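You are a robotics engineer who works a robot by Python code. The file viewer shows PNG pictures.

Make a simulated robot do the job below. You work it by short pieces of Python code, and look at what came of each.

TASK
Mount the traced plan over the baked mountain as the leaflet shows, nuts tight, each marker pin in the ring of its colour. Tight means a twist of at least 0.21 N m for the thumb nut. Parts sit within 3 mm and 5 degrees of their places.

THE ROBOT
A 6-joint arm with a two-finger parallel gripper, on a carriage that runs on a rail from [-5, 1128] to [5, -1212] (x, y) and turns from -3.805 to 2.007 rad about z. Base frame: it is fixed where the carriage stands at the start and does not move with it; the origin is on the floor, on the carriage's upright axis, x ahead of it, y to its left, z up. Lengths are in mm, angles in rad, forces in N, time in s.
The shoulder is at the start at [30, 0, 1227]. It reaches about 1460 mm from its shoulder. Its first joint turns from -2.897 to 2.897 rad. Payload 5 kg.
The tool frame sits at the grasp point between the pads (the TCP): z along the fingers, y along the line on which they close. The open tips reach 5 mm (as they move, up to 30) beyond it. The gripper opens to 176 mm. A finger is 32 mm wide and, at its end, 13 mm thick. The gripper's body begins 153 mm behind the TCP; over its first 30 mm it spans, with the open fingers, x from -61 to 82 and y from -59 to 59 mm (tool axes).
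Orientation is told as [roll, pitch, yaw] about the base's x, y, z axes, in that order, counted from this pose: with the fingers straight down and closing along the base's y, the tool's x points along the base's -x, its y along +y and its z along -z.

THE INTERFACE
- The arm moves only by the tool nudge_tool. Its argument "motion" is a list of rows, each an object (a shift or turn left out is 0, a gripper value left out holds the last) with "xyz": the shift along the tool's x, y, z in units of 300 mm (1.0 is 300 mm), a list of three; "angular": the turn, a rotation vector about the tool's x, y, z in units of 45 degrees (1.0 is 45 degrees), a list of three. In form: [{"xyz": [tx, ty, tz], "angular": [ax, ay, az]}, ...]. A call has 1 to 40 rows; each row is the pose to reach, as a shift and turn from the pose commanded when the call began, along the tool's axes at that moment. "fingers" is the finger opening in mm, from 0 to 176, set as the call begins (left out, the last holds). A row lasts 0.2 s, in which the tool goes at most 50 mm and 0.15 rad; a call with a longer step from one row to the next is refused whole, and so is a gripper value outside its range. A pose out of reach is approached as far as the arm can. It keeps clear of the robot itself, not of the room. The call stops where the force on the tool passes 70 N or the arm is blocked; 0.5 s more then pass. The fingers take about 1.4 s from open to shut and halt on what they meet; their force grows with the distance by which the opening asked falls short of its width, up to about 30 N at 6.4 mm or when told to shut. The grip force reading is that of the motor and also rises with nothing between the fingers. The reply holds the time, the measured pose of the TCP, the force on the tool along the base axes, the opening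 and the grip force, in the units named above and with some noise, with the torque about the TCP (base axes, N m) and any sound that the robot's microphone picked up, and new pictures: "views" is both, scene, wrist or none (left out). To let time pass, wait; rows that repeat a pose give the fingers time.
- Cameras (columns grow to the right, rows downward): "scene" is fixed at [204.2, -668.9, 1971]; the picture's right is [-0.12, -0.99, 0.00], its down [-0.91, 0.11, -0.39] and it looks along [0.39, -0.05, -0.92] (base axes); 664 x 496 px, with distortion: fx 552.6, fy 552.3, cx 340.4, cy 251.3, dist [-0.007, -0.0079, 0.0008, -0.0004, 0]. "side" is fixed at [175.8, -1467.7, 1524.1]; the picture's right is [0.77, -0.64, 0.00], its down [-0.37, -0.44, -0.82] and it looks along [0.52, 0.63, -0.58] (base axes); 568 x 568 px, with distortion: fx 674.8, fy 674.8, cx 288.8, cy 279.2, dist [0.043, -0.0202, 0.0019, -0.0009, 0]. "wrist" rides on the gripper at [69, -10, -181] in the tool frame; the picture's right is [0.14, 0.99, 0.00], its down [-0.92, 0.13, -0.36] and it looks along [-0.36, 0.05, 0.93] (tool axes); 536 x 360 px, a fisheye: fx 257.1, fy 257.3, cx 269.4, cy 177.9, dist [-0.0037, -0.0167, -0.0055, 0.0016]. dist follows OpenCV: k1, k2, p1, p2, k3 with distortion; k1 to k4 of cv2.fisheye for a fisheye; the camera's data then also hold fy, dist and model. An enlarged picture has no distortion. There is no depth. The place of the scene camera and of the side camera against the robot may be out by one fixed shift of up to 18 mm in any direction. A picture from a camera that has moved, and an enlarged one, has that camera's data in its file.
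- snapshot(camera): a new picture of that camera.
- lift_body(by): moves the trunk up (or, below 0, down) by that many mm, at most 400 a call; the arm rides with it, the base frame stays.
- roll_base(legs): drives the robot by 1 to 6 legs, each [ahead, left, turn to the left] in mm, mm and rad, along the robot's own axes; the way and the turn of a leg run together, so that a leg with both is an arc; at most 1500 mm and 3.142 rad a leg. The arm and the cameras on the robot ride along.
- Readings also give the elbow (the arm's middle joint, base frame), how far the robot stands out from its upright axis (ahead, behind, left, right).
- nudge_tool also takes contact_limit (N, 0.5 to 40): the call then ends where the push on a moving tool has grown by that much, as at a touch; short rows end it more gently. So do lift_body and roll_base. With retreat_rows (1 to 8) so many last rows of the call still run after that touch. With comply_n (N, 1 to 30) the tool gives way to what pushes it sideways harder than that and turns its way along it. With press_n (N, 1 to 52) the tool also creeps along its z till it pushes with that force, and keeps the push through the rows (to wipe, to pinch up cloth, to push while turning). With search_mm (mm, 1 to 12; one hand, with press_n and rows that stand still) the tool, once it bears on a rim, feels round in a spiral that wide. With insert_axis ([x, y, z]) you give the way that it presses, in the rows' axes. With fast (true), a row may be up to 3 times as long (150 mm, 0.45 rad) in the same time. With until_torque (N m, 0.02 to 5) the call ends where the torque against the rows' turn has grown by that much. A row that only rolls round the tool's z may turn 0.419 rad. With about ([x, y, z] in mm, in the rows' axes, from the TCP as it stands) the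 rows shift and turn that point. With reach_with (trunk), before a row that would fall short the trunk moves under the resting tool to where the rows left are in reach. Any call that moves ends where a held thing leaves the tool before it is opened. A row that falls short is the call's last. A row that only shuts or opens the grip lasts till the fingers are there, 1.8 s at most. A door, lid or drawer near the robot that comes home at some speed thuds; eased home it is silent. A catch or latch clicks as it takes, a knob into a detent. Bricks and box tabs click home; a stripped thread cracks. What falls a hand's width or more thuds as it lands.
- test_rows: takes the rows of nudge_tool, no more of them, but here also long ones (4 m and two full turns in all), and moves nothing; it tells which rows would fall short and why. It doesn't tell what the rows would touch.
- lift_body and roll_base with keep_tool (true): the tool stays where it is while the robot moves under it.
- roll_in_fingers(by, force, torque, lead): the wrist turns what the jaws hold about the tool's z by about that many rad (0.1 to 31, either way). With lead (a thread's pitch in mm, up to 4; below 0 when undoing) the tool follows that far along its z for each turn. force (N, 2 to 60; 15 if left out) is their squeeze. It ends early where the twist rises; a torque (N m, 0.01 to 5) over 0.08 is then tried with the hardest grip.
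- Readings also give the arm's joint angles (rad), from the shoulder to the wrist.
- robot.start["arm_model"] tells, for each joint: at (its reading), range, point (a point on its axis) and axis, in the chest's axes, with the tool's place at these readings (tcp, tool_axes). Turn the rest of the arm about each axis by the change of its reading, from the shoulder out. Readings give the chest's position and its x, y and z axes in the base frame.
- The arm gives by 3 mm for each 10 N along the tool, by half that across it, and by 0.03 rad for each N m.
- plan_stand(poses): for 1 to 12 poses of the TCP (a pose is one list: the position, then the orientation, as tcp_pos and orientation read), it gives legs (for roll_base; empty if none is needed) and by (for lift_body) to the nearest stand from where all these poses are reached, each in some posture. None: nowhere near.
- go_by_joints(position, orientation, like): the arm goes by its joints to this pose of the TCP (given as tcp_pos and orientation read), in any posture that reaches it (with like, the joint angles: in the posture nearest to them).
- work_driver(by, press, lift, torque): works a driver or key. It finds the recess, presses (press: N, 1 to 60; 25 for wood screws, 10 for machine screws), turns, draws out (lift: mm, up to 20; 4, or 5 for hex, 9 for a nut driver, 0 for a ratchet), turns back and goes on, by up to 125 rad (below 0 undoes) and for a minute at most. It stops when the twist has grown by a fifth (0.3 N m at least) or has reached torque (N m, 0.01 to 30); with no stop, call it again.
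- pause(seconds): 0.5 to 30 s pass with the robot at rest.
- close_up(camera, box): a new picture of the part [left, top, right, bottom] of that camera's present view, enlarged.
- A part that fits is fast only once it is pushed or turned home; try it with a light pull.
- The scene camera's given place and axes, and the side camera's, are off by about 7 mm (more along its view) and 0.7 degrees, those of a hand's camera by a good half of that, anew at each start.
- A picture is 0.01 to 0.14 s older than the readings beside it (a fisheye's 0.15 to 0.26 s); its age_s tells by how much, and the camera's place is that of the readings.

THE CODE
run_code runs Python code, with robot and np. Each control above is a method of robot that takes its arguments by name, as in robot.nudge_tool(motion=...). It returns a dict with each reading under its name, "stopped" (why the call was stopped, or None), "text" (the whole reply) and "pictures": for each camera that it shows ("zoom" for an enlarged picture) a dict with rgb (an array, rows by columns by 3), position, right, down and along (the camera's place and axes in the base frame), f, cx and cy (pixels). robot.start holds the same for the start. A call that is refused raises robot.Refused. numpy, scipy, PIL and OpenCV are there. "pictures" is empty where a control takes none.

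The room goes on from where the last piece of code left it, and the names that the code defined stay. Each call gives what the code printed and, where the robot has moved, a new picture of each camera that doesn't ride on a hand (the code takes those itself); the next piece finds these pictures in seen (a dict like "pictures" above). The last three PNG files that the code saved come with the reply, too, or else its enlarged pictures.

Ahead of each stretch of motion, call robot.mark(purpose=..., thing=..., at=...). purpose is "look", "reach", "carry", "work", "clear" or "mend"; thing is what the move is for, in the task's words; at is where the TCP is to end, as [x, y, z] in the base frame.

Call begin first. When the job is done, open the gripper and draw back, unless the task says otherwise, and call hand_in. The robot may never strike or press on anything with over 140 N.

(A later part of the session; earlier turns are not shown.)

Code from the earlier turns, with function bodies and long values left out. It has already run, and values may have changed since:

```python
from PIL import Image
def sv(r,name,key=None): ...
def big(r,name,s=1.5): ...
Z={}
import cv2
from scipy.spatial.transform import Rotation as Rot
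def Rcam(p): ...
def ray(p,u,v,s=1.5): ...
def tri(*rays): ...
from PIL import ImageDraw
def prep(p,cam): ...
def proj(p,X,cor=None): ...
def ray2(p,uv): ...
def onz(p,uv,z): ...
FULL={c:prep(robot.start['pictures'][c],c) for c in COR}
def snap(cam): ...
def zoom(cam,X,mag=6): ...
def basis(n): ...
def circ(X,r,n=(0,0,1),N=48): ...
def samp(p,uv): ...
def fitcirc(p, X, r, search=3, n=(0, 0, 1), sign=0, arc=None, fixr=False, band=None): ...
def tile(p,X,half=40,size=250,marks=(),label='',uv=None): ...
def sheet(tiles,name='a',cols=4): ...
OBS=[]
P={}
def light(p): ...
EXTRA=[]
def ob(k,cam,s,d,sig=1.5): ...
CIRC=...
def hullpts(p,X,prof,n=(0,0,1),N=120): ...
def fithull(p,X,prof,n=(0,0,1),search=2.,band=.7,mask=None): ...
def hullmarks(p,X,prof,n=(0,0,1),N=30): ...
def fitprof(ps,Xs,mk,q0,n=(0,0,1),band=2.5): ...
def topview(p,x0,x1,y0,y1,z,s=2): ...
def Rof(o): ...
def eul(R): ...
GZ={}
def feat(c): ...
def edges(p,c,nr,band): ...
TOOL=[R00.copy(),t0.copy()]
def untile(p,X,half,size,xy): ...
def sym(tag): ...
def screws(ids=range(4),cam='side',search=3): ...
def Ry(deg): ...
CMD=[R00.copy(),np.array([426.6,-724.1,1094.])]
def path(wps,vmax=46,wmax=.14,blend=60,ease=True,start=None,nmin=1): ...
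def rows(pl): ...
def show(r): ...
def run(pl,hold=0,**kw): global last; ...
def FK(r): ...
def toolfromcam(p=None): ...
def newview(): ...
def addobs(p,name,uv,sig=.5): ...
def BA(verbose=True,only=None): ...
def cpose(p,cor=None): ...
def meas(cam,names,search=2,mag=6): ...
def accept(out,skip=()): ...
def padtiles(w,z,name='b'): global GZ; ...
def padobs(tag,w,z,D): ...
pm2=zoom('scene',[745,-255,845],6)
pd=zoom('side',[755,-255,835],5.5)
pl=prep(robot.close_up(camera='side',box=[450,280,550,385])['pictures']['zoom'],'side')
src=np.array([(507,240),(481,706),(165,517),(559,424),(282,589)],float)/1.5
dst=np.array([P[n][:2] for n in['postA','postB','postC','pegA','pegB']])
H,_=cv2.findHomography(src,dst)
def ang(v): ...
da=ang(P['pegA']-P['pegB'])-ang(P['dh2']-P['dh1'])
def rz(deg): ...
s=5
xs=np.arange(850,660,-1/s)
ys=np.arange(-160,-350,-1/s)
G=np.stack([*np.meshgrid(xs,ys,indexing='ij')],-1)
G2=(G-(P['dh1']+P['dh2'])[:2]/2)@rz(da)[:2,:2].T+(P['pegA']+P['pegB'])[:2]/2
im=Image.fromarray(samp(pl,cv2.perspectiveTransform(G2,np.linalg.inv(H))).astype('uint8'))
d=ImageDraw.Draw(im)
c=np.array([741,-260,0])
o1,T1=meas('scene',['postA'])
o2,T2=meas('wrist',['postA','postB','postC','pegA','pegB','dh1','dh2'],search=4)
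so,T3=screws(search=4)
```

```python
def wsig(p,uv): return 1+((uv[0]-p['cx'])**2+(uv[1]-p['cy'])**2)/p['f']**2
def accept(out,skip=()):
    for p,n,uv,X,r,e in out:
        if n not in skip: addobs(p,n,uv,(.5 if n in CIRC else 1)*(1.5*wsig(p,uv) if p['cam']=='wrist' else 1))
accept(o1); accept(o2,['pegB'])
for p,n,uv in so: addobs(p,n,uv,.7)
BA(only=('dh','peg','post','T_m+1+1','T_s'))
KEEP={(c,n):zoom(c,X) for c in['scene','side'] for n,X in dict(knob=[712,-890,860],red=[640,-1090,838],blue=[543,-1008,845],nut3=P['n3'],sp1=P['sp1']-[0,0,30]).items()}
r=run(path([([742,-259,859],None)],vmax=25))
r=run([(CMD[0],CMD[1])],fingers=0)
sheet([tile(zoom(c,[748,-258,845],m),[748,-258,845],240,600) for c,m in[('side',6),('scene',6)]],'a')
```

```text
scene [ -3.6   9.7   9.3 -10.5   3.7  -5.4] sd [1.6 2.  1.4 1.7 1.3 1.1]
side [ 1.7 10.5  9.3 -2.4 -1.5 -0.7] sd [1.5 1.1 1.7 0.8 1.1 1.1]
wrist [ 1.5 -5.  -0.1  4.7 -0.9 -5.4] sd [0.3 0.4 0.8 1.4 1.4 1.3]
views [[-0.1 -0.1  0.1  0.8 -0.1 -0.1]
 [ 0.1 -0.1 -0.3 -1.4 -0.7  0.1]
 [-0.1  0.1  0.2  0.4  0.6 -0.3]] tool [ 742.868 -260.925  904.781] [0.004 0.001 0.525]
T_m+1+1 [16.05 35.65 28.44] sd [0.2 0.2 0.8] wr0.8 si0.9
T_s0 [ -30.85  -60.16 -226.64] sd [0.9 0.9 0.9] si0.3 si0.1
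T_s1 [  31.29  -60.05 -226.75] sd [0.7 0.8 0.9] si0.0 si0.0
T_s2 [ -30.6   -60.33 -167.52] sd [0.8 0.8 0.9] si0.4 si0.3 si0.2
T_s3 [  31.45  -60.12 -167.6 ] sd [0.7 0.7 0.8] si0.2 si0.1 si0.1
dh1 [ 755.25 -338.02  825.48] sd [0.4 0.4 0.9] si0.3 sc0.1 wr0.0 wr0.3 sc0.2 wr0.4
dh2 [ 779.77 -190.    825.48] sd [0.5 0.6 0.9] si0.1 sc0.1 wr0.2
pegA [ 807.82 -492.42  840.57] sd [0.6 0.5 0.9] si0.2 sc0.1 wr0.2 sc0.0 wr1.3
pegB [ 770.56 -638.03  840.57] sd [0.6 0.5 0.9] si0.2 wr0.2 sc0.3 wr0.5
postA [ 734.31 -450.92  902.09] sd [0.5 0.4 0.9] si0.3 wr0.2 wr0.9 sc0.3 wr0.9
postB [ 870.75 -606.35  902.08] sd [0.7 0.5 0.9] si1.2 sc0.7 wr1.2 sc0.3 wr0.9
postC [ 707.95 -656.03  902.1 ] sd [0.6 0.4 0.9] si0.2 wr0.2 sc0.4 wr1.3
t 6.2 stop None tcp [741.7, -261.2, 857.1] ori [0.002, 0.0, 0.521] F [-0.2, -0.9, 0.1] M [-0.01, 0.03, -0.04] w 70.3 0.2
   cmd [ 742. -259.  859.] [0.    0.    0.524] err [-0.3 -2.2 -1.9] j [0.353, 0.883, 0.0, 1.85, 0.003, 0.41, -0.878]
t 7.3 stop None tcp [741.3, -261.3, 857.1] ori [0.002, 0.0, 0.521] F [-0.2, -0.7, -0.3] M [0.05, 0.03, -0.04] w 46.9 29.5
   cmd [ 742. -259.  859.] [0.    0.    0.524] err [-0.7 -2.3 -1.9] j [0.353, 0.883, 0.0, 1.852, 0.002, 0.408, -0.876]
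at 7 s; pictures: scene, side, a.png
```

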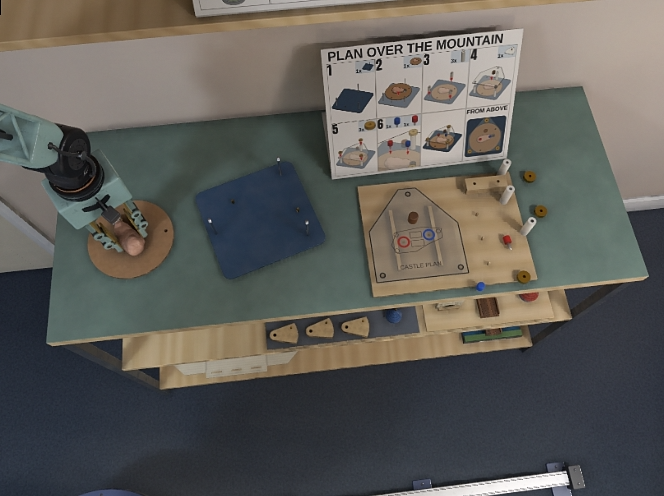

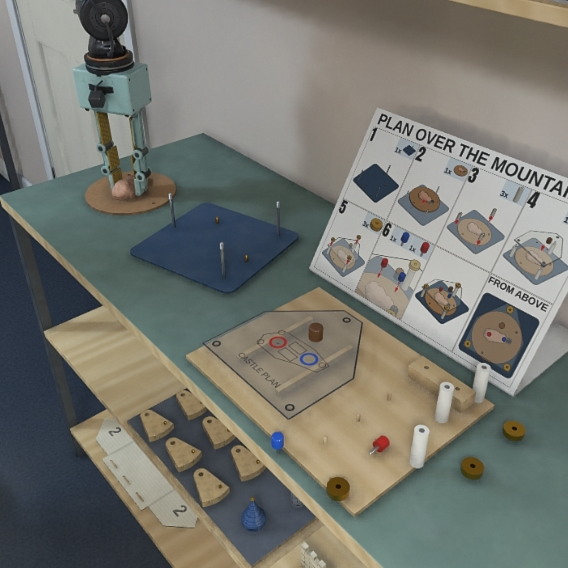

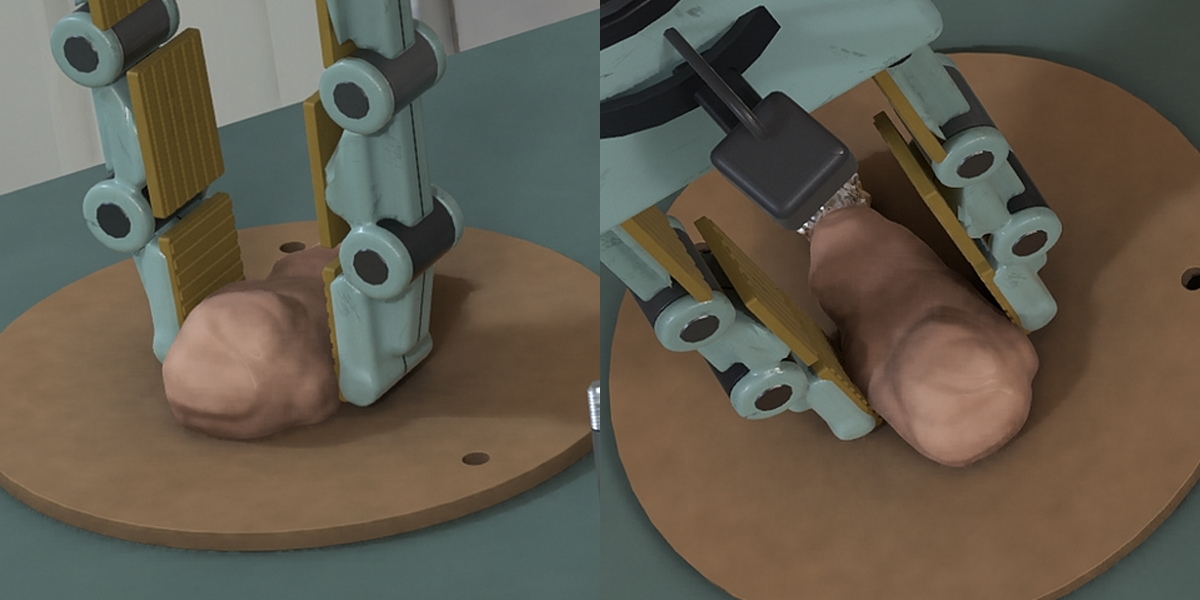

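```python
def locate(X,r0,cams,search=3,sign=1,n=(0,0,1),T=None,label='',mag=6,z=None,arc=None):
    rs=[];Xs=[]
    for cam in cams:
        p=zoom(cam,X,mag)
        if p is None: continue
        Y,r,e=fitcirc(p,X,r0,search,n=n,sign=sign,arc=arc); print('  ',label,cam,Y.round(2),'r %.2f e %.3f'%(r,e))
        if T is not None: T.append(tile(p,Y,max(2*r,8)*p['f']/np.linalg.norm(Y-p['t0'])*(1.2 if cam=='wrist' else 1),200,[circ(Y,r,n,16),Y],cam+' '+label))
        if e<.12 and abs(r-r0)<.5: rs.append(ray2(p,proj(p,Y))); Xs.append(Y)
    if len(rs)>1: Y,e=tri(*rs); print(label,Y.round(2),e); return Y
    return Xs[0] if Xs else None
newview(); T=[]
a=locate(P['dh1'],3.75,['side','scene','wrist'],T=T,label='dh1',search=5); b=locate(P['dh2'],3.75,['side','wrist'],T=T,label='dh2',search=5)
sheet(T,'a',6)
da=ang(P['pegA']-P['pegB'])-ang(b-a); mid=(P['pegA']+P['pegB'])/2
tg=mid+rz(da)@(TOOL[1]-(a+b)/2); print(da,tg)
DH=[TOOL[0].T@(x-TOOL[1]) for x in(a,b)]; print(DH)
assert abs(da+5)<4 and abs(np.linalg.norm(b-a)-150.1)<1.5
robot.mark(purpose='carry',thing='baked mountain',at=[float(tg[0]),float(tg[1]),865])
r=run(path([([742,-259,975],None),([tg[0],tg[1],975],Ry(30+da)),([tg[0],tg[1],894],None)],vmax=36,blend=30))
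newview(); Image.fromarray(FULL['wrist']['rgb']).resize((1072,720),Image.LANCZOS).save('b.png')
```

```text
view 3 [ 742.059 -261.79   858.597] [ 0.    -0.001  0.523] FK [ 740.743 -261.364  858.887] [0.002 0.    0.521]
   dh1 side [ 755.07 -338.4   825.48] r 3.72 e 0.045
   dh1 scene [ 755.16 -338.38  825.48] r 3.77 e 0.016
   dh1 wrist [ 755.15 -339.8   825.48] r 3.76 e 0.019
dh1 [ 754.71 -339.21  826.29] [0.3, 0.57, 0.48]
   dh2 side [ 779.91 -190.32  825.48] r 3.73 e 0.058
   dh2 wrist [ 779.83 -191.27  825.48] r 3.67 e 0.044
dh2 [ 779.39 -191.64  826.2 ] [0.1, 0.1]
-4.855515913133772 [ 764.593 -559.485  872.923]
[array([ 27.772, -73.395,  32.243]), array([-67.344,  42.098,  32.501])]
t 11.1 stop None tcp [764.7, -561.0, 893.3] ori [0.001, 0.002, 0.441] F [-0.1, 0.7, -2.1] M [0.04, 0.02, -0.01] w 46.9 29.4
   cmd [ 764.593 -559.485  894.   ] [0.    0.    0.439] err [ 0.107 -1.515 -0.7  ] j [0.651, 1.002, 0.0, 1.391, -0.005, 0.75, -1.087]
view 4 [ 765.657 -561.936  893.663] [0.002 0.002 0.44 ] FK [ 764.632 -560.831  893.358] [-0.     0.004  0.44 ]
at 11 s; pictures: scene, side, a.png, b.png
```

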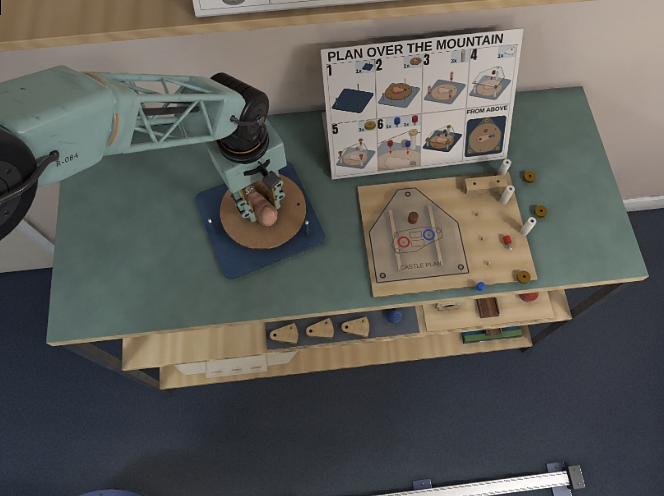

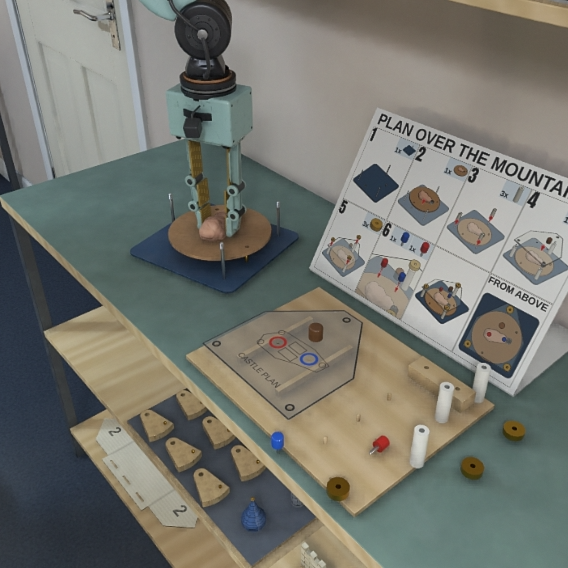

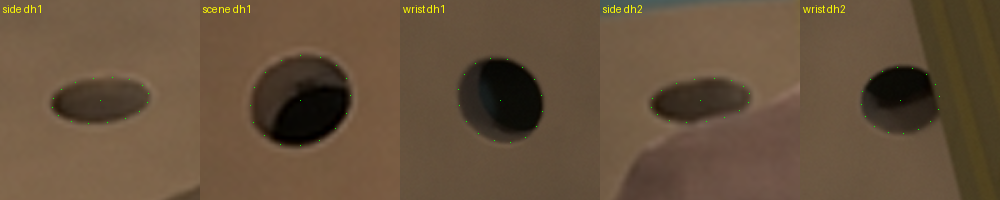

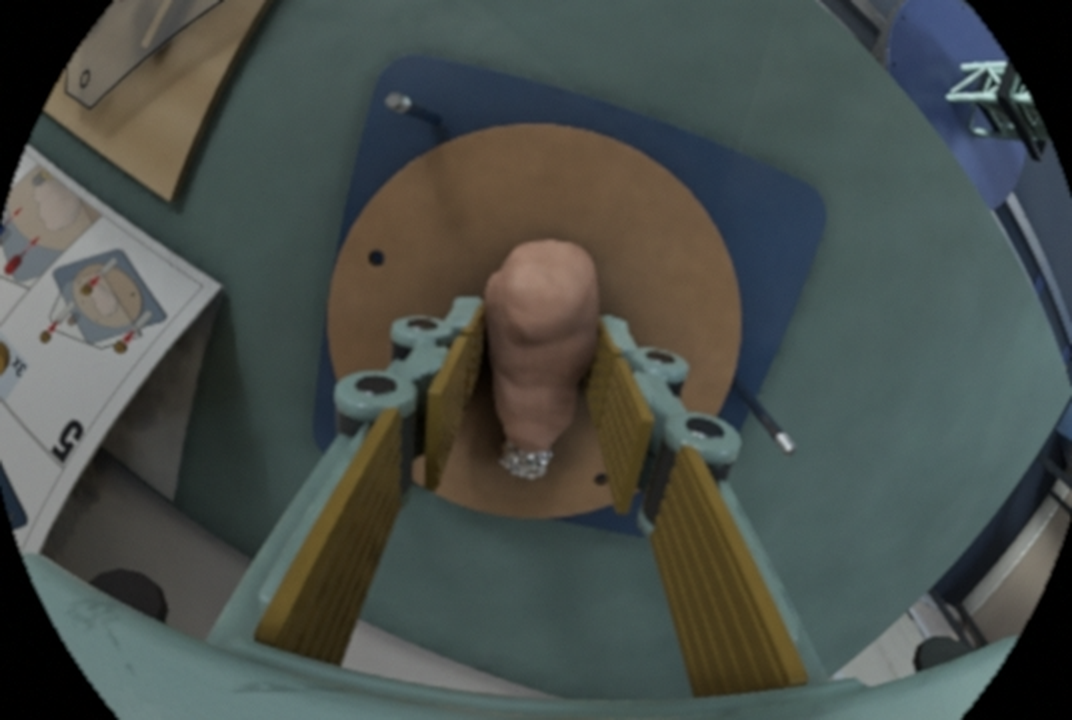

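```python
def fixview(names,scr=range(4),search=3,full=False):
    o2,T2=meas('wrist',names,search=search); so,T3=screws(scr,search=3)
    accept([o for o in o2 if o[5]<.13])
    for p,n,uv in so:
        if np.linalg.norm(uv-proj(p,TOOL[0]@P[n]+TOOL[1]))<10: addobs(p,n,uv,.7)
    BA(only=tuple(names)+('T_s',)); return T2+T3
T=fixview(['postA','postC','phT'])
a=locate(TOOL[0]@DH[0]+TOOL[1],3.75,['side','scene','wrist'],T=T,label='dh1',search=5); b=locate(TOOL[0]@DH[1]+TOOL[1],3.75,['side','scene','wrist'],T=T,label='dh2',search=5)
print(a-P['pegB'],b-P['pegA'],[TOOL[0].T@(x-TOOL[1]) for x in(a,b)])
sheet(T,'a',6)
X=TOOL[1]-[0,0,30]
sheet([tile(zoom(c,X,m),X,270,600) for c,m in[('side',4),('scene',4)]],'b')
```

```text
wrist postA [ 0.76 -0.47 -0.28] r 0.06 e 0.035
wrist postC [ 0.67 -0.16  0.07] r 0.16 e 0.021
wrist phT [0.36 0.53 0.  ] r 6.52 e 0.040
T_s0 [-2.955 -1.392  0.028] 2.07 0.061
T_s1 [-2.727 -1.284 -0.037] 2.07 0.051
T_s2 [-2.933 -1.381  0.233] 2.05 0.066
T_s3 [-2.538 -1.195  0.059] 2.1 0.049
scene [-3.1 10.2  8.7 -9.9  3.5 -5.8] sd [1.6 1.9 1.3 1.7 1.3 1. ]
side [ 1.6 10.6  8.9 -2.1 -1.2 -1.7] sd [1.3 1.1 1.5 0.8 1.  1. ]
wrist [ 1.5 -4.9 -0.5  4.8 -0.7 -5.5] sd [0.3 0.4 0.8 1.3 1.3 1.2]
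views [[ 0.2  0.2  0.5  0.5  2.1 -0.3]
 [ 0.  -0.   0.   0.   0.   0. ]
 [-0.6  0.2 -0.4  0.3 -1.2 -0.1]] tool [ 765.038 -561.747  893.268] [0.002 0.001 0.44 ]
T_s0 [ -30.92  -59.28 -226.4 ] sd [0.7 0.7 0.8] si0.1 si0.4 si0.4
T_s1 [  31.35  -59.27 -226.5 ] sd [0.6 0.6 0.8] si0.3 si0.1 si0.2
T_s2 [ -30.72  -59.53 -167.29] sd [0.7 0.6 0.8] si0.3 si0.1 si0.5 si0.5
T_s3 [  31.51  -59.5  -167.37] sd [0.6 0.6 0.8] si0.2 si0.2 si0.2 si0.2
phT [ 777.83 -890.88  844.11] sd [0.7 0.6 0.9] si0.1 sc0.2 wr0.0 wr0.8 wr3.5
postA [ 734.4  -451.16  902.32] sd [0.4 0.4 0.8] si0.4 wr0.3 wr0.4 sc0.7 wr0.5 wr2.8
postC [ 708.05 -656.15  902.34] sd [0.5 0.4 0.8] si0.4 wr0.4 sc0.3 wr1.5 wr1.7
   dh1 side [ 770.81 -641.62  860.94] r 3.77 e 0.069
   dh1 scene [ 771.12 -640.69  860.94] r 3.76 e 0.028
   dh1 wrist [ 771.11 -640.63  860.94] r 3.78 e 0.015
dh1 [ 771.41 -640.73  860.27] [0.03, 0.08, 0.08]
   dh2 side [ 807.34 -496.69  860.76] r 3.75 e 0.054
   dh2 scene [ 807.68 -494.84  860.76] r 3.48 e 0.107
   dh2 wrist [ 808.28 -494.84  860.76] r 3.68 e 0.035
dh2 [ 808.73 -494.45  859.36] [0.09, 0.28, 0.33]
[ 0.645 -2.526 19.43 ] [ 0.723 -1.931 18.514] [array([ 27.841, -74.222,  32.912]), array([-68.228,  42.229,  33.901])]
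at 11 s; pictures: a.png, b.png
```

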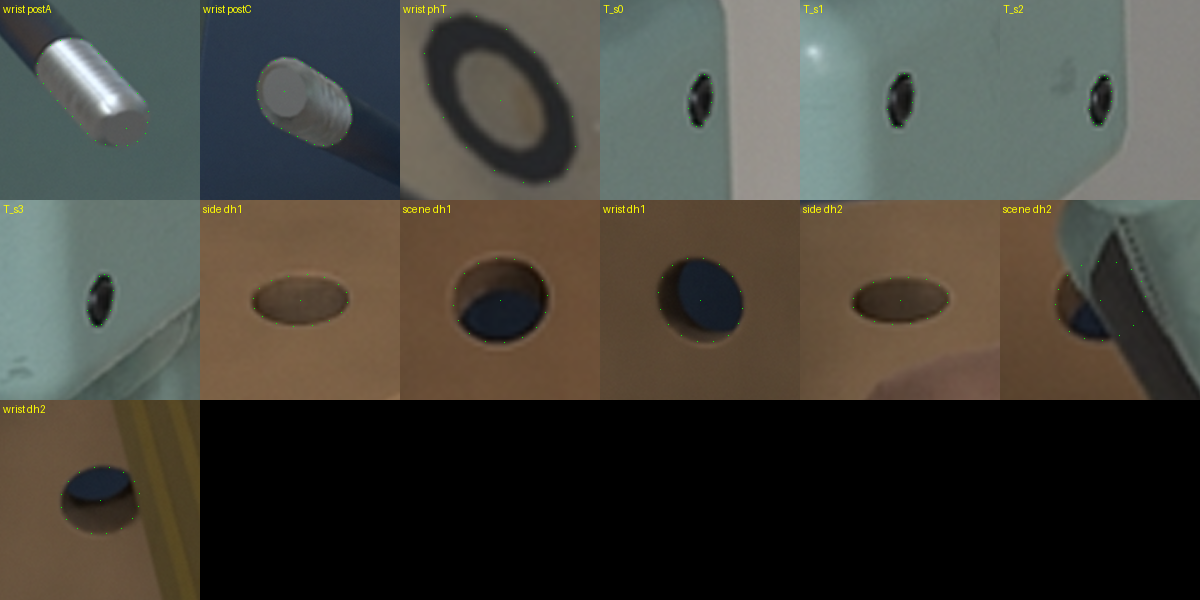

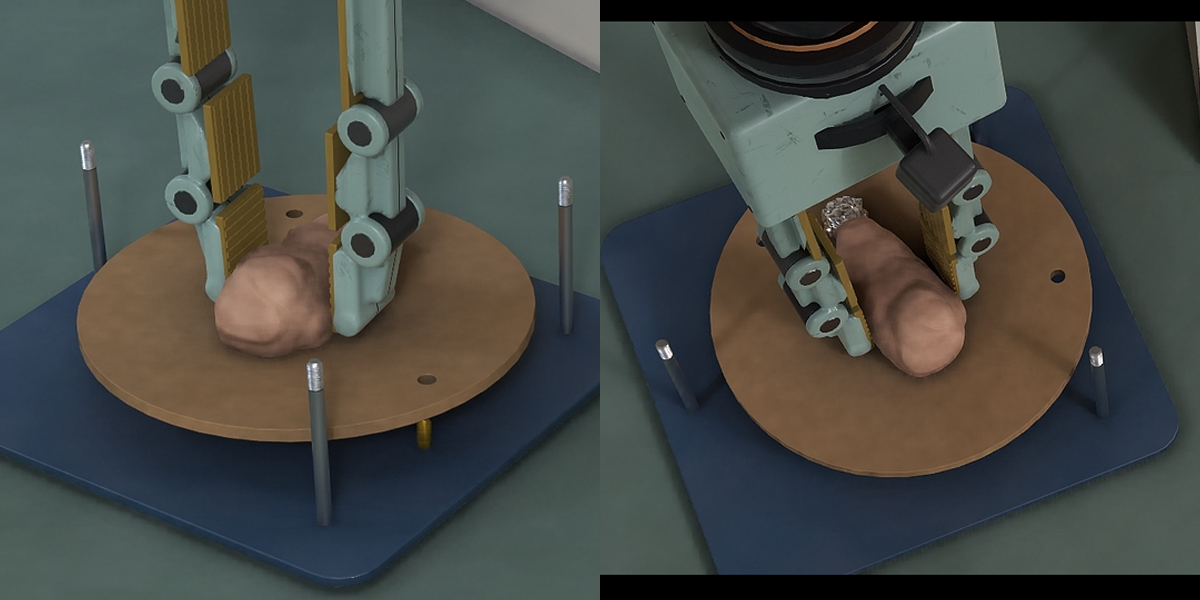

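```python
def rel(d,dyaw=0,vmax=10,nmin=2,**kw): return run(path([(CMD[1]+np.array(d,float),rz(dyaw)@CMD[0])],vmax=vmax,ease=False,nmin=nmin),**kw)
DH=[TOOL[0].T@(x-TOOL[1]) for x in(a,b)]
rel([-.7,2.3,-10]); newview(); T=fixview(['postA','postC'])
a=locate(TOOL[0]@DH[0]+TOOL[1],3.75,['side','scene','wrist'],T=T,label='dh1',search=3); b=locate(TOOL[0]@DH[1]+TOOL[1],3.75,['side','wrist'],T=T,label='dh2',search=3)
print(a-P['pegB'],b-P['pegA'])
```

```text
t 11.9 stop None tcp [763.5, -557.7, 882.9] ori [0.001, 0.003, 0.441] F [0.1, 0.0, -2.6] M [0.0, -0.03, 0.01] w 46.9 29.3
   cmd [ 763.893 -557.185  884.   ] [0.    0.    0.439] err [-0.393 -0.515 -1.1  ] j [0.649, 1.011, 0.0, 1.396, -0.007, 0.737, -1.084]
view 5 [ 765.5   -557.94   883.023] [0.001 0.003 0.441] FK [ 763.816 -558.509  883.291] [0.    0.005 0.44 ]
wrist postA [-0.12 -0.12 -0.13] r 0.01 e 0.041
wrist postC [ 0.36  1.97 -0.68] r 0.07 e 0.038
T_s0 [ 0.041  0.02  -0.421] 2.07 0.057
T_s1 [-0.015 -0.007 -0.299] 2.08 0.039
T_s2 [-0.147 -0.069 -0.307] 2.07 0.043
T_s3 [-0.03  -0.014 -0.384] 2.08 0.053
scene [ -2.9  10.    8.6 -10.    3.2  -6.2] sd [1.6 1.9 1.3 1.6 1.3 1. ]
side [ 1.9 10.7  9.2 -2.  -1.5 -2.1] sd [1.2 1.1 1.5 0.8 1.  1. ]
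wrist [ 1.3 -4.8 -0.7  5.   0.2 -5.6] sd [0.3 0.4 0.8 1.3 1.3 1.2]
views [[ 0.   0.  -0.  -0.  -0.  -0. ]
 [-0.4  0.5 -0.5  0.1 -0.6 -0.1]
 [-0.4 -0.8  0.2  0.5 -0.5 -0.1]] tool [ 765.119 -558.755  883.237] [0.001 0.002 0.441]
T_s0 [ -31.05  -58.94 -226.17] sd [0.7 0.6 0.8] si0.2 si0.6 si0.1 si0.5
T_s1 [  31.24  -58.97 -226.3 ] sd [0.6 0.5 0.8] si0.3 si0.1 si0.2 si0.0
T_s2 [ -30.88  -59.17 -167.07] sd [0.6 0.5 0.8] si0.2 si0.1 si0.7 si0.3 si0.4
T_s3 [  31.43  -59.24 -167.16] sd [0.6 0.5 0.8] si0.2 si0.2 si0.3 si0.1 si0.1
postA [ 734.42 -450.96  902.11] sd [0.4 0.4 0.8] si0.7 wr0.7 wr0.3 sc1.0 wr1.4 wr1.3 wr4.2
postC [ 708.25 -655.77  902.11] sd [0.4 0.4 0.8] si0.5 wr0.5 sc0.4 wr2.6 wr1.4 wr6.5
   dh1 side [ 771.33 -637.62  850.29] r 3.75 e 0.061
   dh1 scene [ 771.42 -637.21  850.29] r 3.75 e 0.025
   dh1 wrist [ 771.51 -637.83  850.29] r 3.80 e 0.021
dh1 [ 771.43 -637.53  850.31] [0.09, 0.32, 0.31]
   dh2 side [ 808.55 -491.21  849.24] r 3.76 e 0.054
   dh2 wrist [ 808.95 -491.06  849.24] r 3.70 e 0.046
dh2 [ 808.91 -490.91  849.03] [0.14, 0.14]
[0.565 0.433 9.602] [0.862 1.311 8.322]
at 12 s; pictures: scene, side, 174_zoom.png, 175_zoom.png, 176_zoom.png
```

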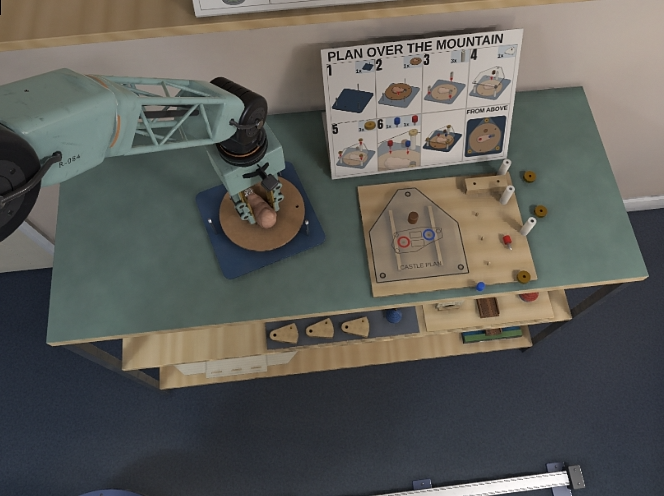

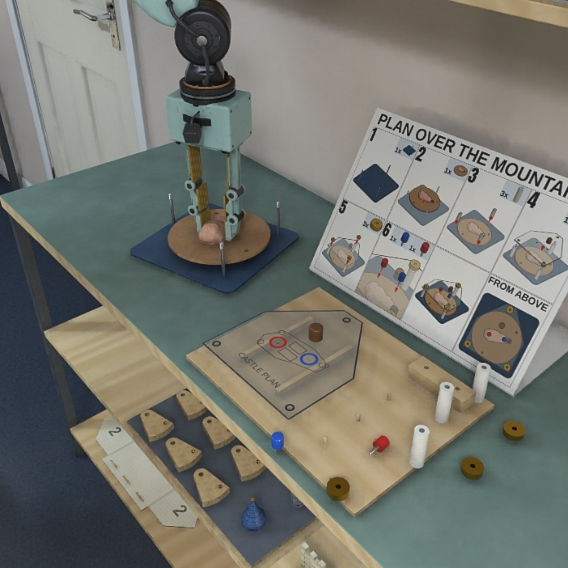

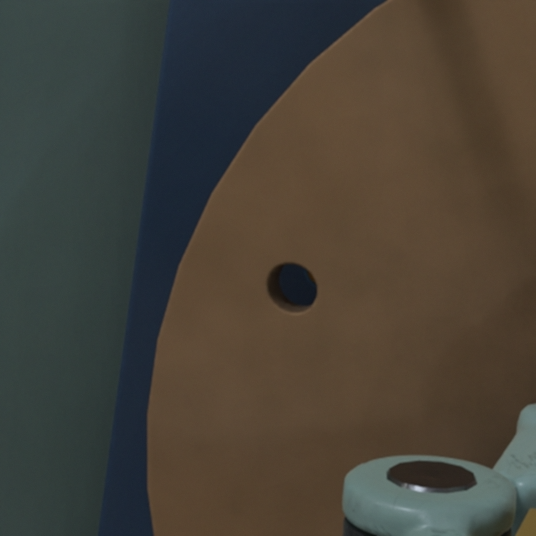

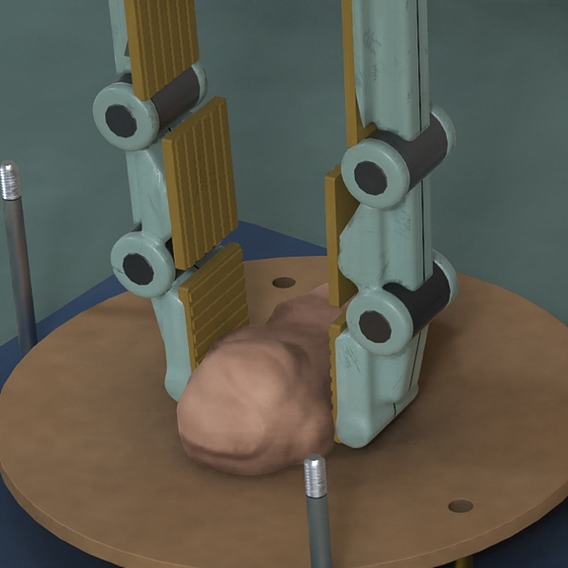

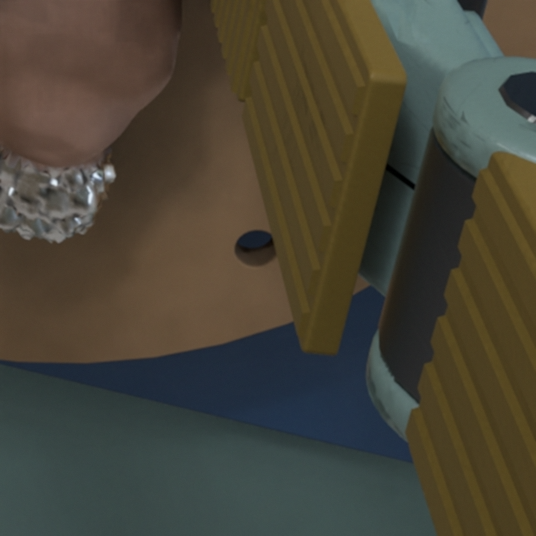

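```python
OBS[:]=[o for o in OBS if not(o[0]['view']==5 and o[0]['cam']=='wrist')]; BA(False)
c=CMD[1].copy(); pl=[(CMD[0],c+[-.6,-.7,-d]) for d in(2,5,8,11,14,16,18,20)]
r=run(pl,contact_limit=6); newview()
X=TOOL[1]-[0,0,30]
sheet([tile(zoom(c,X,m),X,270,600) for c,m in[('side',4),('scene',4)]],'b')
```

```text
clock: 14.2
tcp_pos: [762.5, -560.1, 865.8]
orientation: [-0.001, 0.002, 0.441]
contact_force: [0.3, 0.7, 3.4]
moment: [0.22, 0.03, -0.02]
grip_width: 46.9
gripper_force: 29.1
joint angles: [0.649, 1.028, 0.0, 1.398, -0.007, 0.716, -1.084]
elbow: [488.2, -352.0, 1522.8]
joints allow a turn about the tool's z of: [4.014, -1.92]
trunk travel left (down, up): [-194.0, 156.0]
robot x, y, heading: [-2.0, 2.3, 0.002]
stands out: [837.0, 247.0, 1358.0, 1443.0]
chest position: [-0.1, 0.2, 1228.5]
chest axes: [[1.0, 0.0, 0.0], [0.0, 1.0, 0.0], [0.0, 0.0, 1.0]]
stopped in row 8: the force on the tool changed by as much as was asked; the commanded pose now lies on the row's line, as far along as the tool got
t 14.2 stop stopped in row 8: the force on the tool changed by as much as was asked; the commanded pose now lies on the row's line, as far along as the tool got tcp [762.5, -560.1, 865.8] ori [-0.001, 0.002, 0.441] F [0.3, 0.7, 3.4] M [0.22, 0.03, -0.02] w 46.9 29.1
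   cmd [ 762.5 -560.1  865.8] [0.    0.    0.439] err [0. 0. 0.] j [0.649, 1.028, 0.0, 1.398, -0.007, 0.716, -1.084]
view 6 [ 763.439 -558.899  865.913] [-0.     0.003  0.44 ] FK [ 763.515 -558.22   867.046] [-0.002  0.004  0.44 ]
at 14 s; pictures: scene, side, b.png
```

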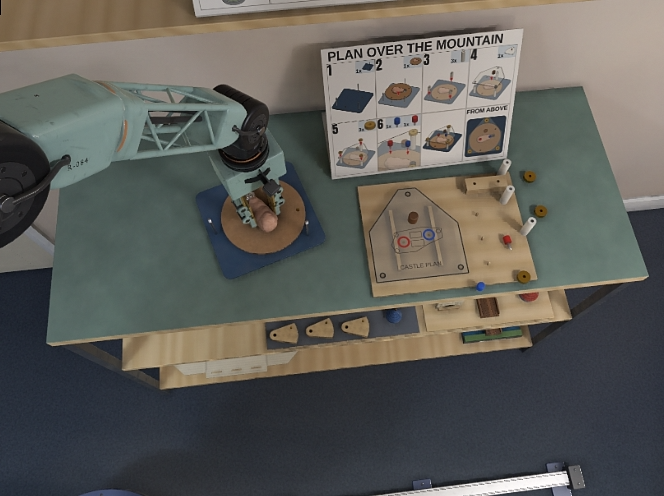

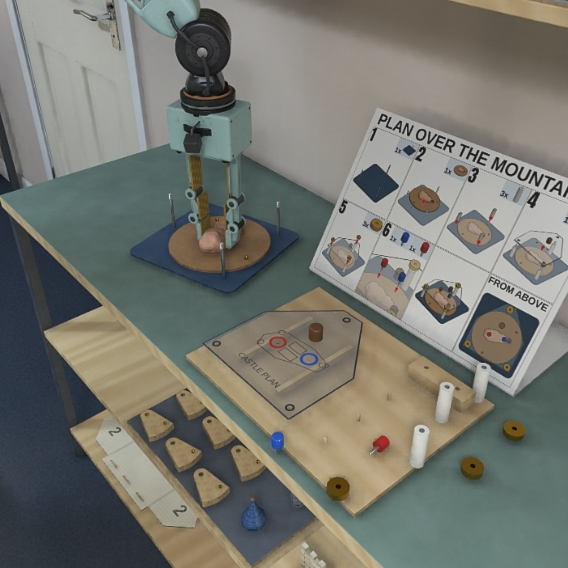

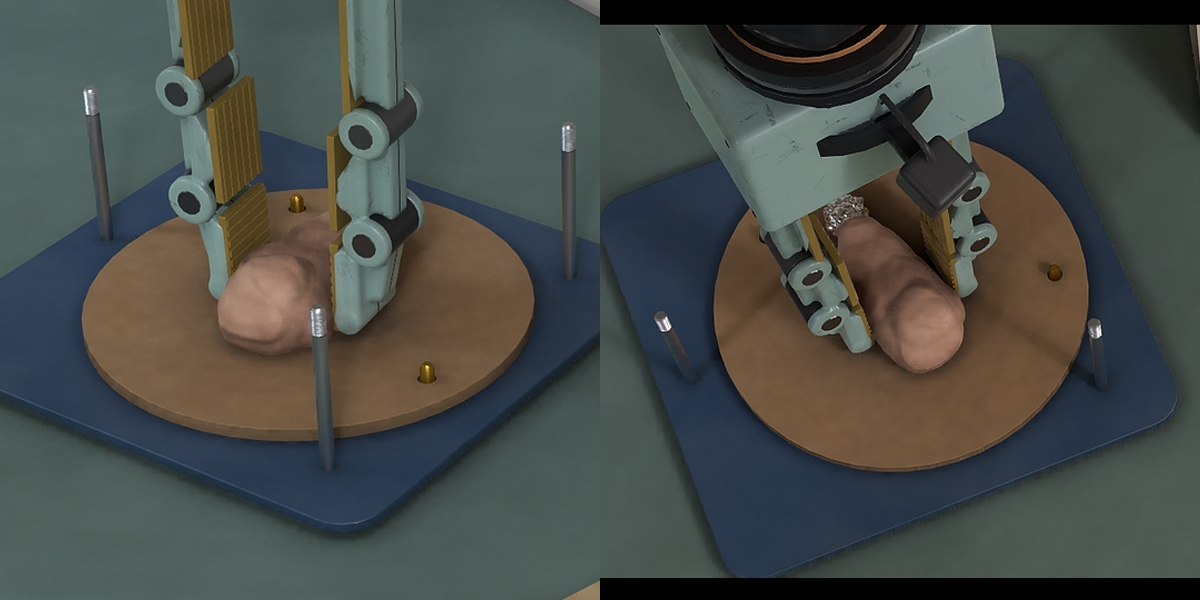

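```python
def rayfull(cam,uv):
    p=FULL[cam]; K=np.array([[p['f'],0,p['cx']],[0,p['fy'],p['cy']],[0,0,1]]); q=cv2.undistortPoints(np.array([[uv]],float),K,np.array(p['dist']))[0,0]
    R,t=cpose(p); d=R@np.r_[q,1]; return t,d/np.linalg.norm(d)
print('leaflet TL',tri(rayfull('scene',(321,49)),rayfull('side',(378,108))),'BL',tri(rayfull('scene',(332,179)),rayfull('side',(310,268))),'BR',tri(rayfull('scene',(506,159)),rayfull('side',(513,396))))
o,d1=rayfull('scene',(100,43)); _,d2=rayfull('scene',(500,8)); nrm=np.cross(d1,d2)
for uv in[(450,3),(565,28)]:
    o2,d=rayfull('side',uv); print('shelf edge',o2+d*((o-o2)@nrm)/(d@nrm))
for n in['sp1','sp2','sp3','n1','n2','n3','phL','phR','phT','ringR','ringB','h1']: print(n,P[n])
ps=[zoom('side',P[n]-[0,0,30]) for n in['sp2','sp3']]
print(fitprof(ps,[P['sp2'],P['sp3']],lambda q:[(q[0],0),(q[0],-q[1])],np.array([9,58.]),band=5))
print(robot.plan_stand(poses=[[800,-1185,855,0,0,.4],[734,-451,950,0,0,.4],[871,-606,950,0,0,.4]]))
```

```text
leaflet TL (array([ 998.656, -720.542, 1084.956]), [0.51, 0.51]) BL (array([ 847.518, -724.705,  824.687]), [0.56, 0.56]) BR (array([  857.942, -1145.201,   823.382]), [0.76, 0.76])
shelf edge [ 834.425 -965.435 1320.807]
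shelf edge [  833.174 -1110.027  1323.088]
sp1 [  811.753 -1118.377   886.602]
sp2 [  744.469 -1110.695   886.584]
sp3 [  662.346 -1139.137   886.555]
n1 [  800.066 -1186.175   833.585]
n2 [  708.246 -1189.306   833.577]
n3 [  553.924 -1109.513   841.337]
phL [ 588.859 -806.353  844.185]
phR [ 589.579 -976.867  844.233]
phT [ 777.881 -890.825  844.225]
ringR [ 661.422 -863.189  844.246]
ringB [ 672.726 -921.375  844.272]
h1 [  785.229 -1046.434   850.275]
[ 9.059 58.217  0.112 -0.201 -0.198 -0.228]
{'stopped': None, 'text': 'legs: [[3.1, -745.9, 0.0]]\nby: 0.0', 'legs': [[3.1, -745.9, 0.0]], 'by': 0.0, 'pictures': {}}
at 14 s; pictures: scene, side, 183_zoom.png, 184_zoom.png
```

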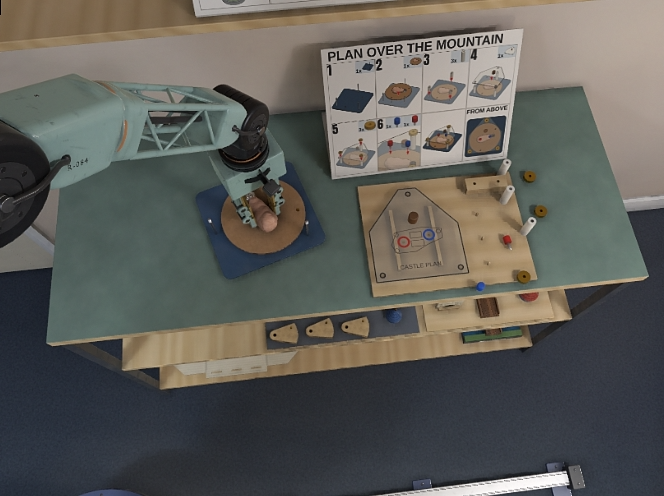

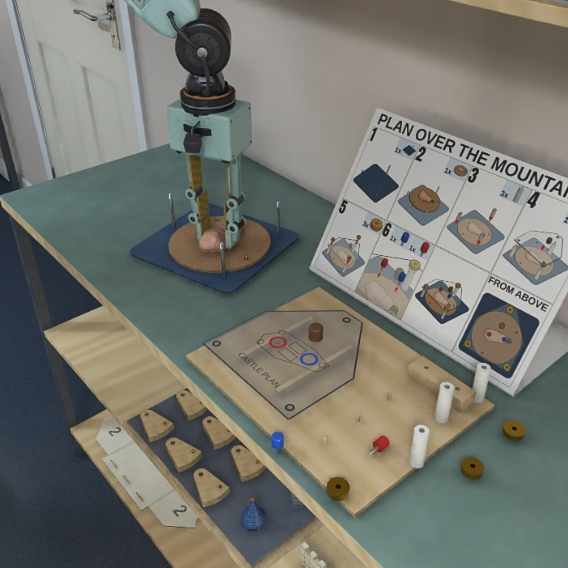

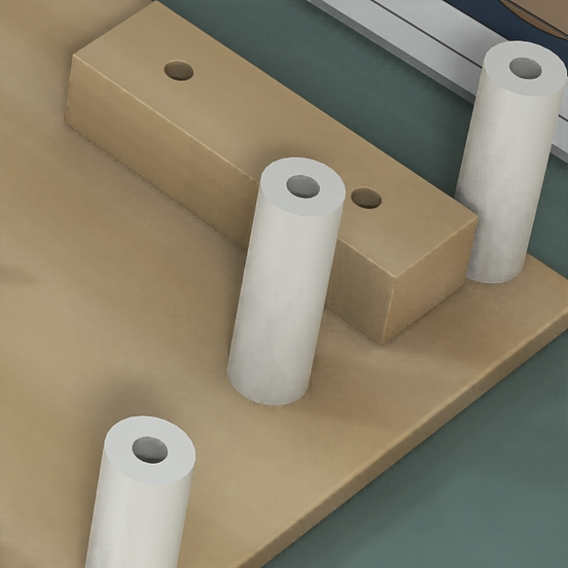

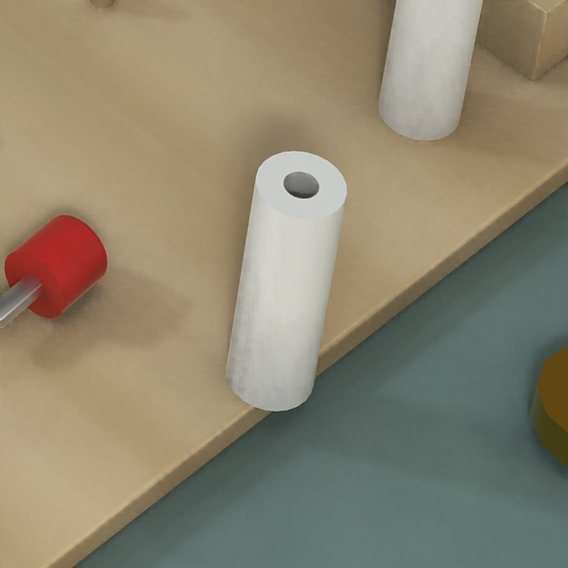

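```python
Z['sh1']=prep(big(robot.close_up(camera='side',box=[408,0,568,160]),'a'),'side')
Z['sh2']=prep(big(robot.close_up(camera='scene',box=[0,0,664,200]),'b',2),'scene')
Z['wr']=prep(big(robot.close_up(camera='side',box=[120,0,270,150]),'c'),'side')
```

```text
at 14 s; pictures: a.png, b.png, c.png
```

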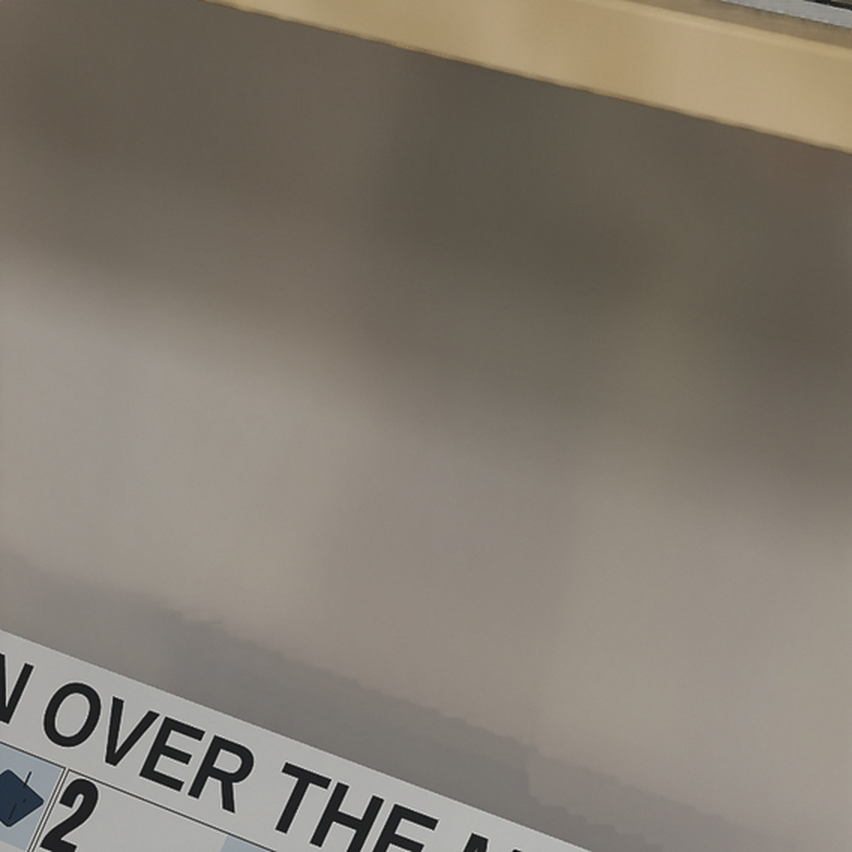

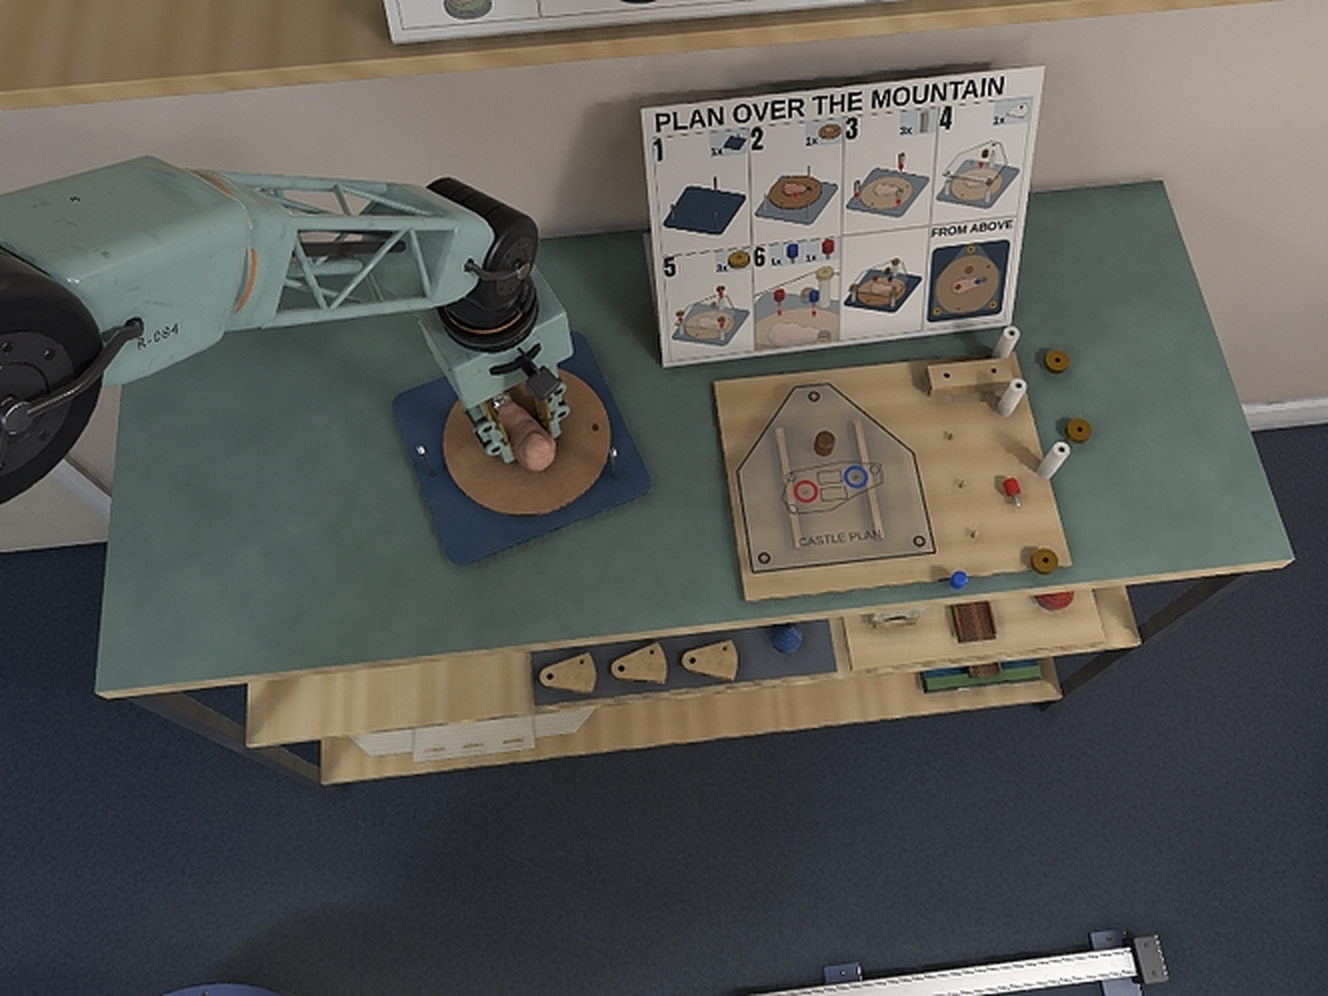

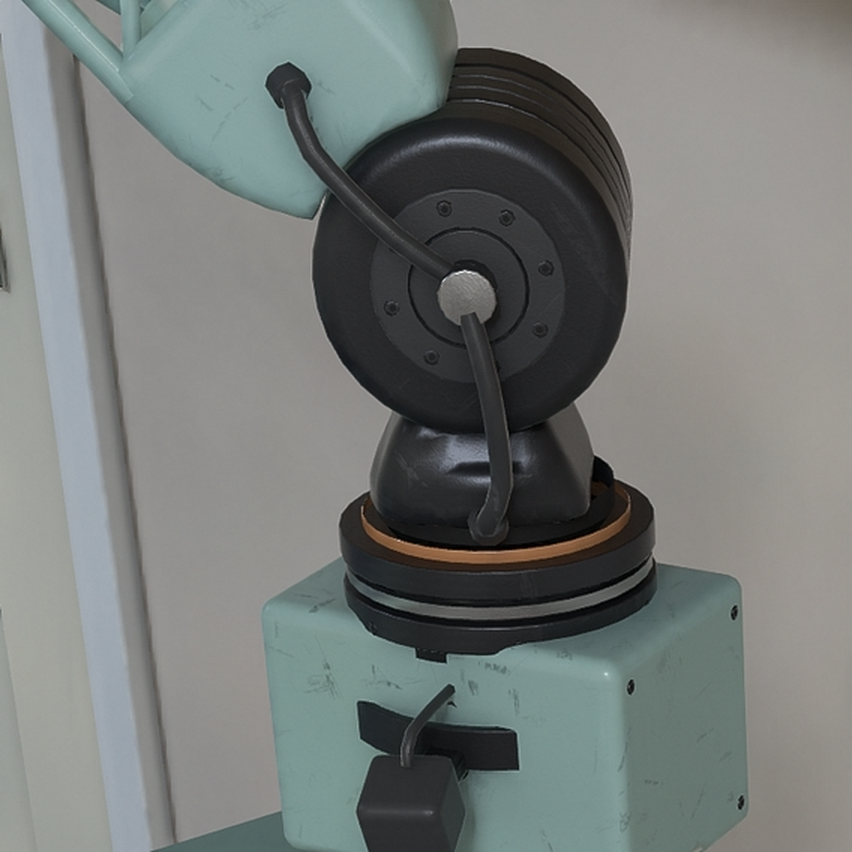

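```python
o,d1=ray2(Z['sh2'],np.array((0,109))/2); _,d2=ray2(Z['sh2'],np.array((1000,24))/2); nrm=np.cross(d1,d2)
for uv in[(210,1),(850,152)]:
    o2,d=ray2(Z['sh1'],np.array(uv)/1.5); print('shelf edge',o2+d*((o-o2)@nrm)/(d@nrm))
for uv in[(1163,181),(1294,559),(96,692)]: print('table',onz(Z['sh2'],np.array(uv)/2,820.3))
W=TOOL[1]+[0,0,333]; j1=last['joint angles'][0]; ax=np.array([np.sin(j1),np.cos(j1),0]); fw=np.array([np.cos(j1),-np.sin(j1),0])
for off in(-45,-38,0):
    print(off)
    for uv in[(313,270),(627,290),(470,118),(470,48),(445,100),(457,45),(452,0),(400,85),(312,217),(130,100),(468,295)]:
        o2,d=ray2(Z['wr'],np.array(uv)/1.5); X=o2+d*((W+ax*off-o2)@ax)/(d@ax)-W; print('  ',uv,round(X@fw,1),round(X[2],1),end=';')
    print()
E=np.array(last['elbow']); print('forearm slope',np.degrees(np.arcsin((E-W)[2]/np.linalg.norm(E-W))))
big(robot.close_up(camera='scene',box=[130,60,310,195]),'a');
```

```text
shelf edge [ 831.713 -963.474 1324.061]
shelf edge [  832.141 -1114.148  1324.214]
table [ 1050.065 -1391.452   820.3  ]
table [  531.348 -1391.953   820.3  ]
table [526.242 -92.715 820.3  ]
-45
   (313, 270) -39.1 7.2;   (627, 290) 43.1 0.9;   (470, 118) 4.9 45.4;   (470, 48) 6.1 62.6;   (445, 100) -1.2 49.9;   (457, 45) 2.9 63.4;   (452, 0) 2.4 74.3;   (400, 85) -12.4 53.7;   (312, 217) -38.0 20.9;   (130, 100) -81.6 50.8;   (468, 295) 1.1 0.2;
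-38
   (313, 270) -39.9 5.2;   (627, 290) 42.9 -1.2;   (470, 118) 4.3 43.6;   (470, 48) 5.6 60.9;   (445, 100) -1.8 48.1;   (457, 45) 2.3 61.7;   (452, 0) 1.9 72.7;   (400, 85) -13.1 52.0;   (312, 217) -38.9 18.9;   (130, 100) -82.7 49.0;   (468, 295) 0.5 -1.9;
0
   (313, 270) -44.4 -6.0;   (627, 290) 41.4 -12.6;   (470, 118) 1.5 33.8;   (470, 48) 2.8 51.8;   (445, 100) -4.9 38.5;   (457, 45) -0.6 52.6;   (452, 0) -1.1 64.0;   (400, 85) -16.6 42.5;   (312, 217) -43.3 8.2;   (130, 100) -88.8 39.4;   (468, 295) -2.5 -13.4;
forearm slope 43.24762740111306
at 14 s; pictures: a.png
```

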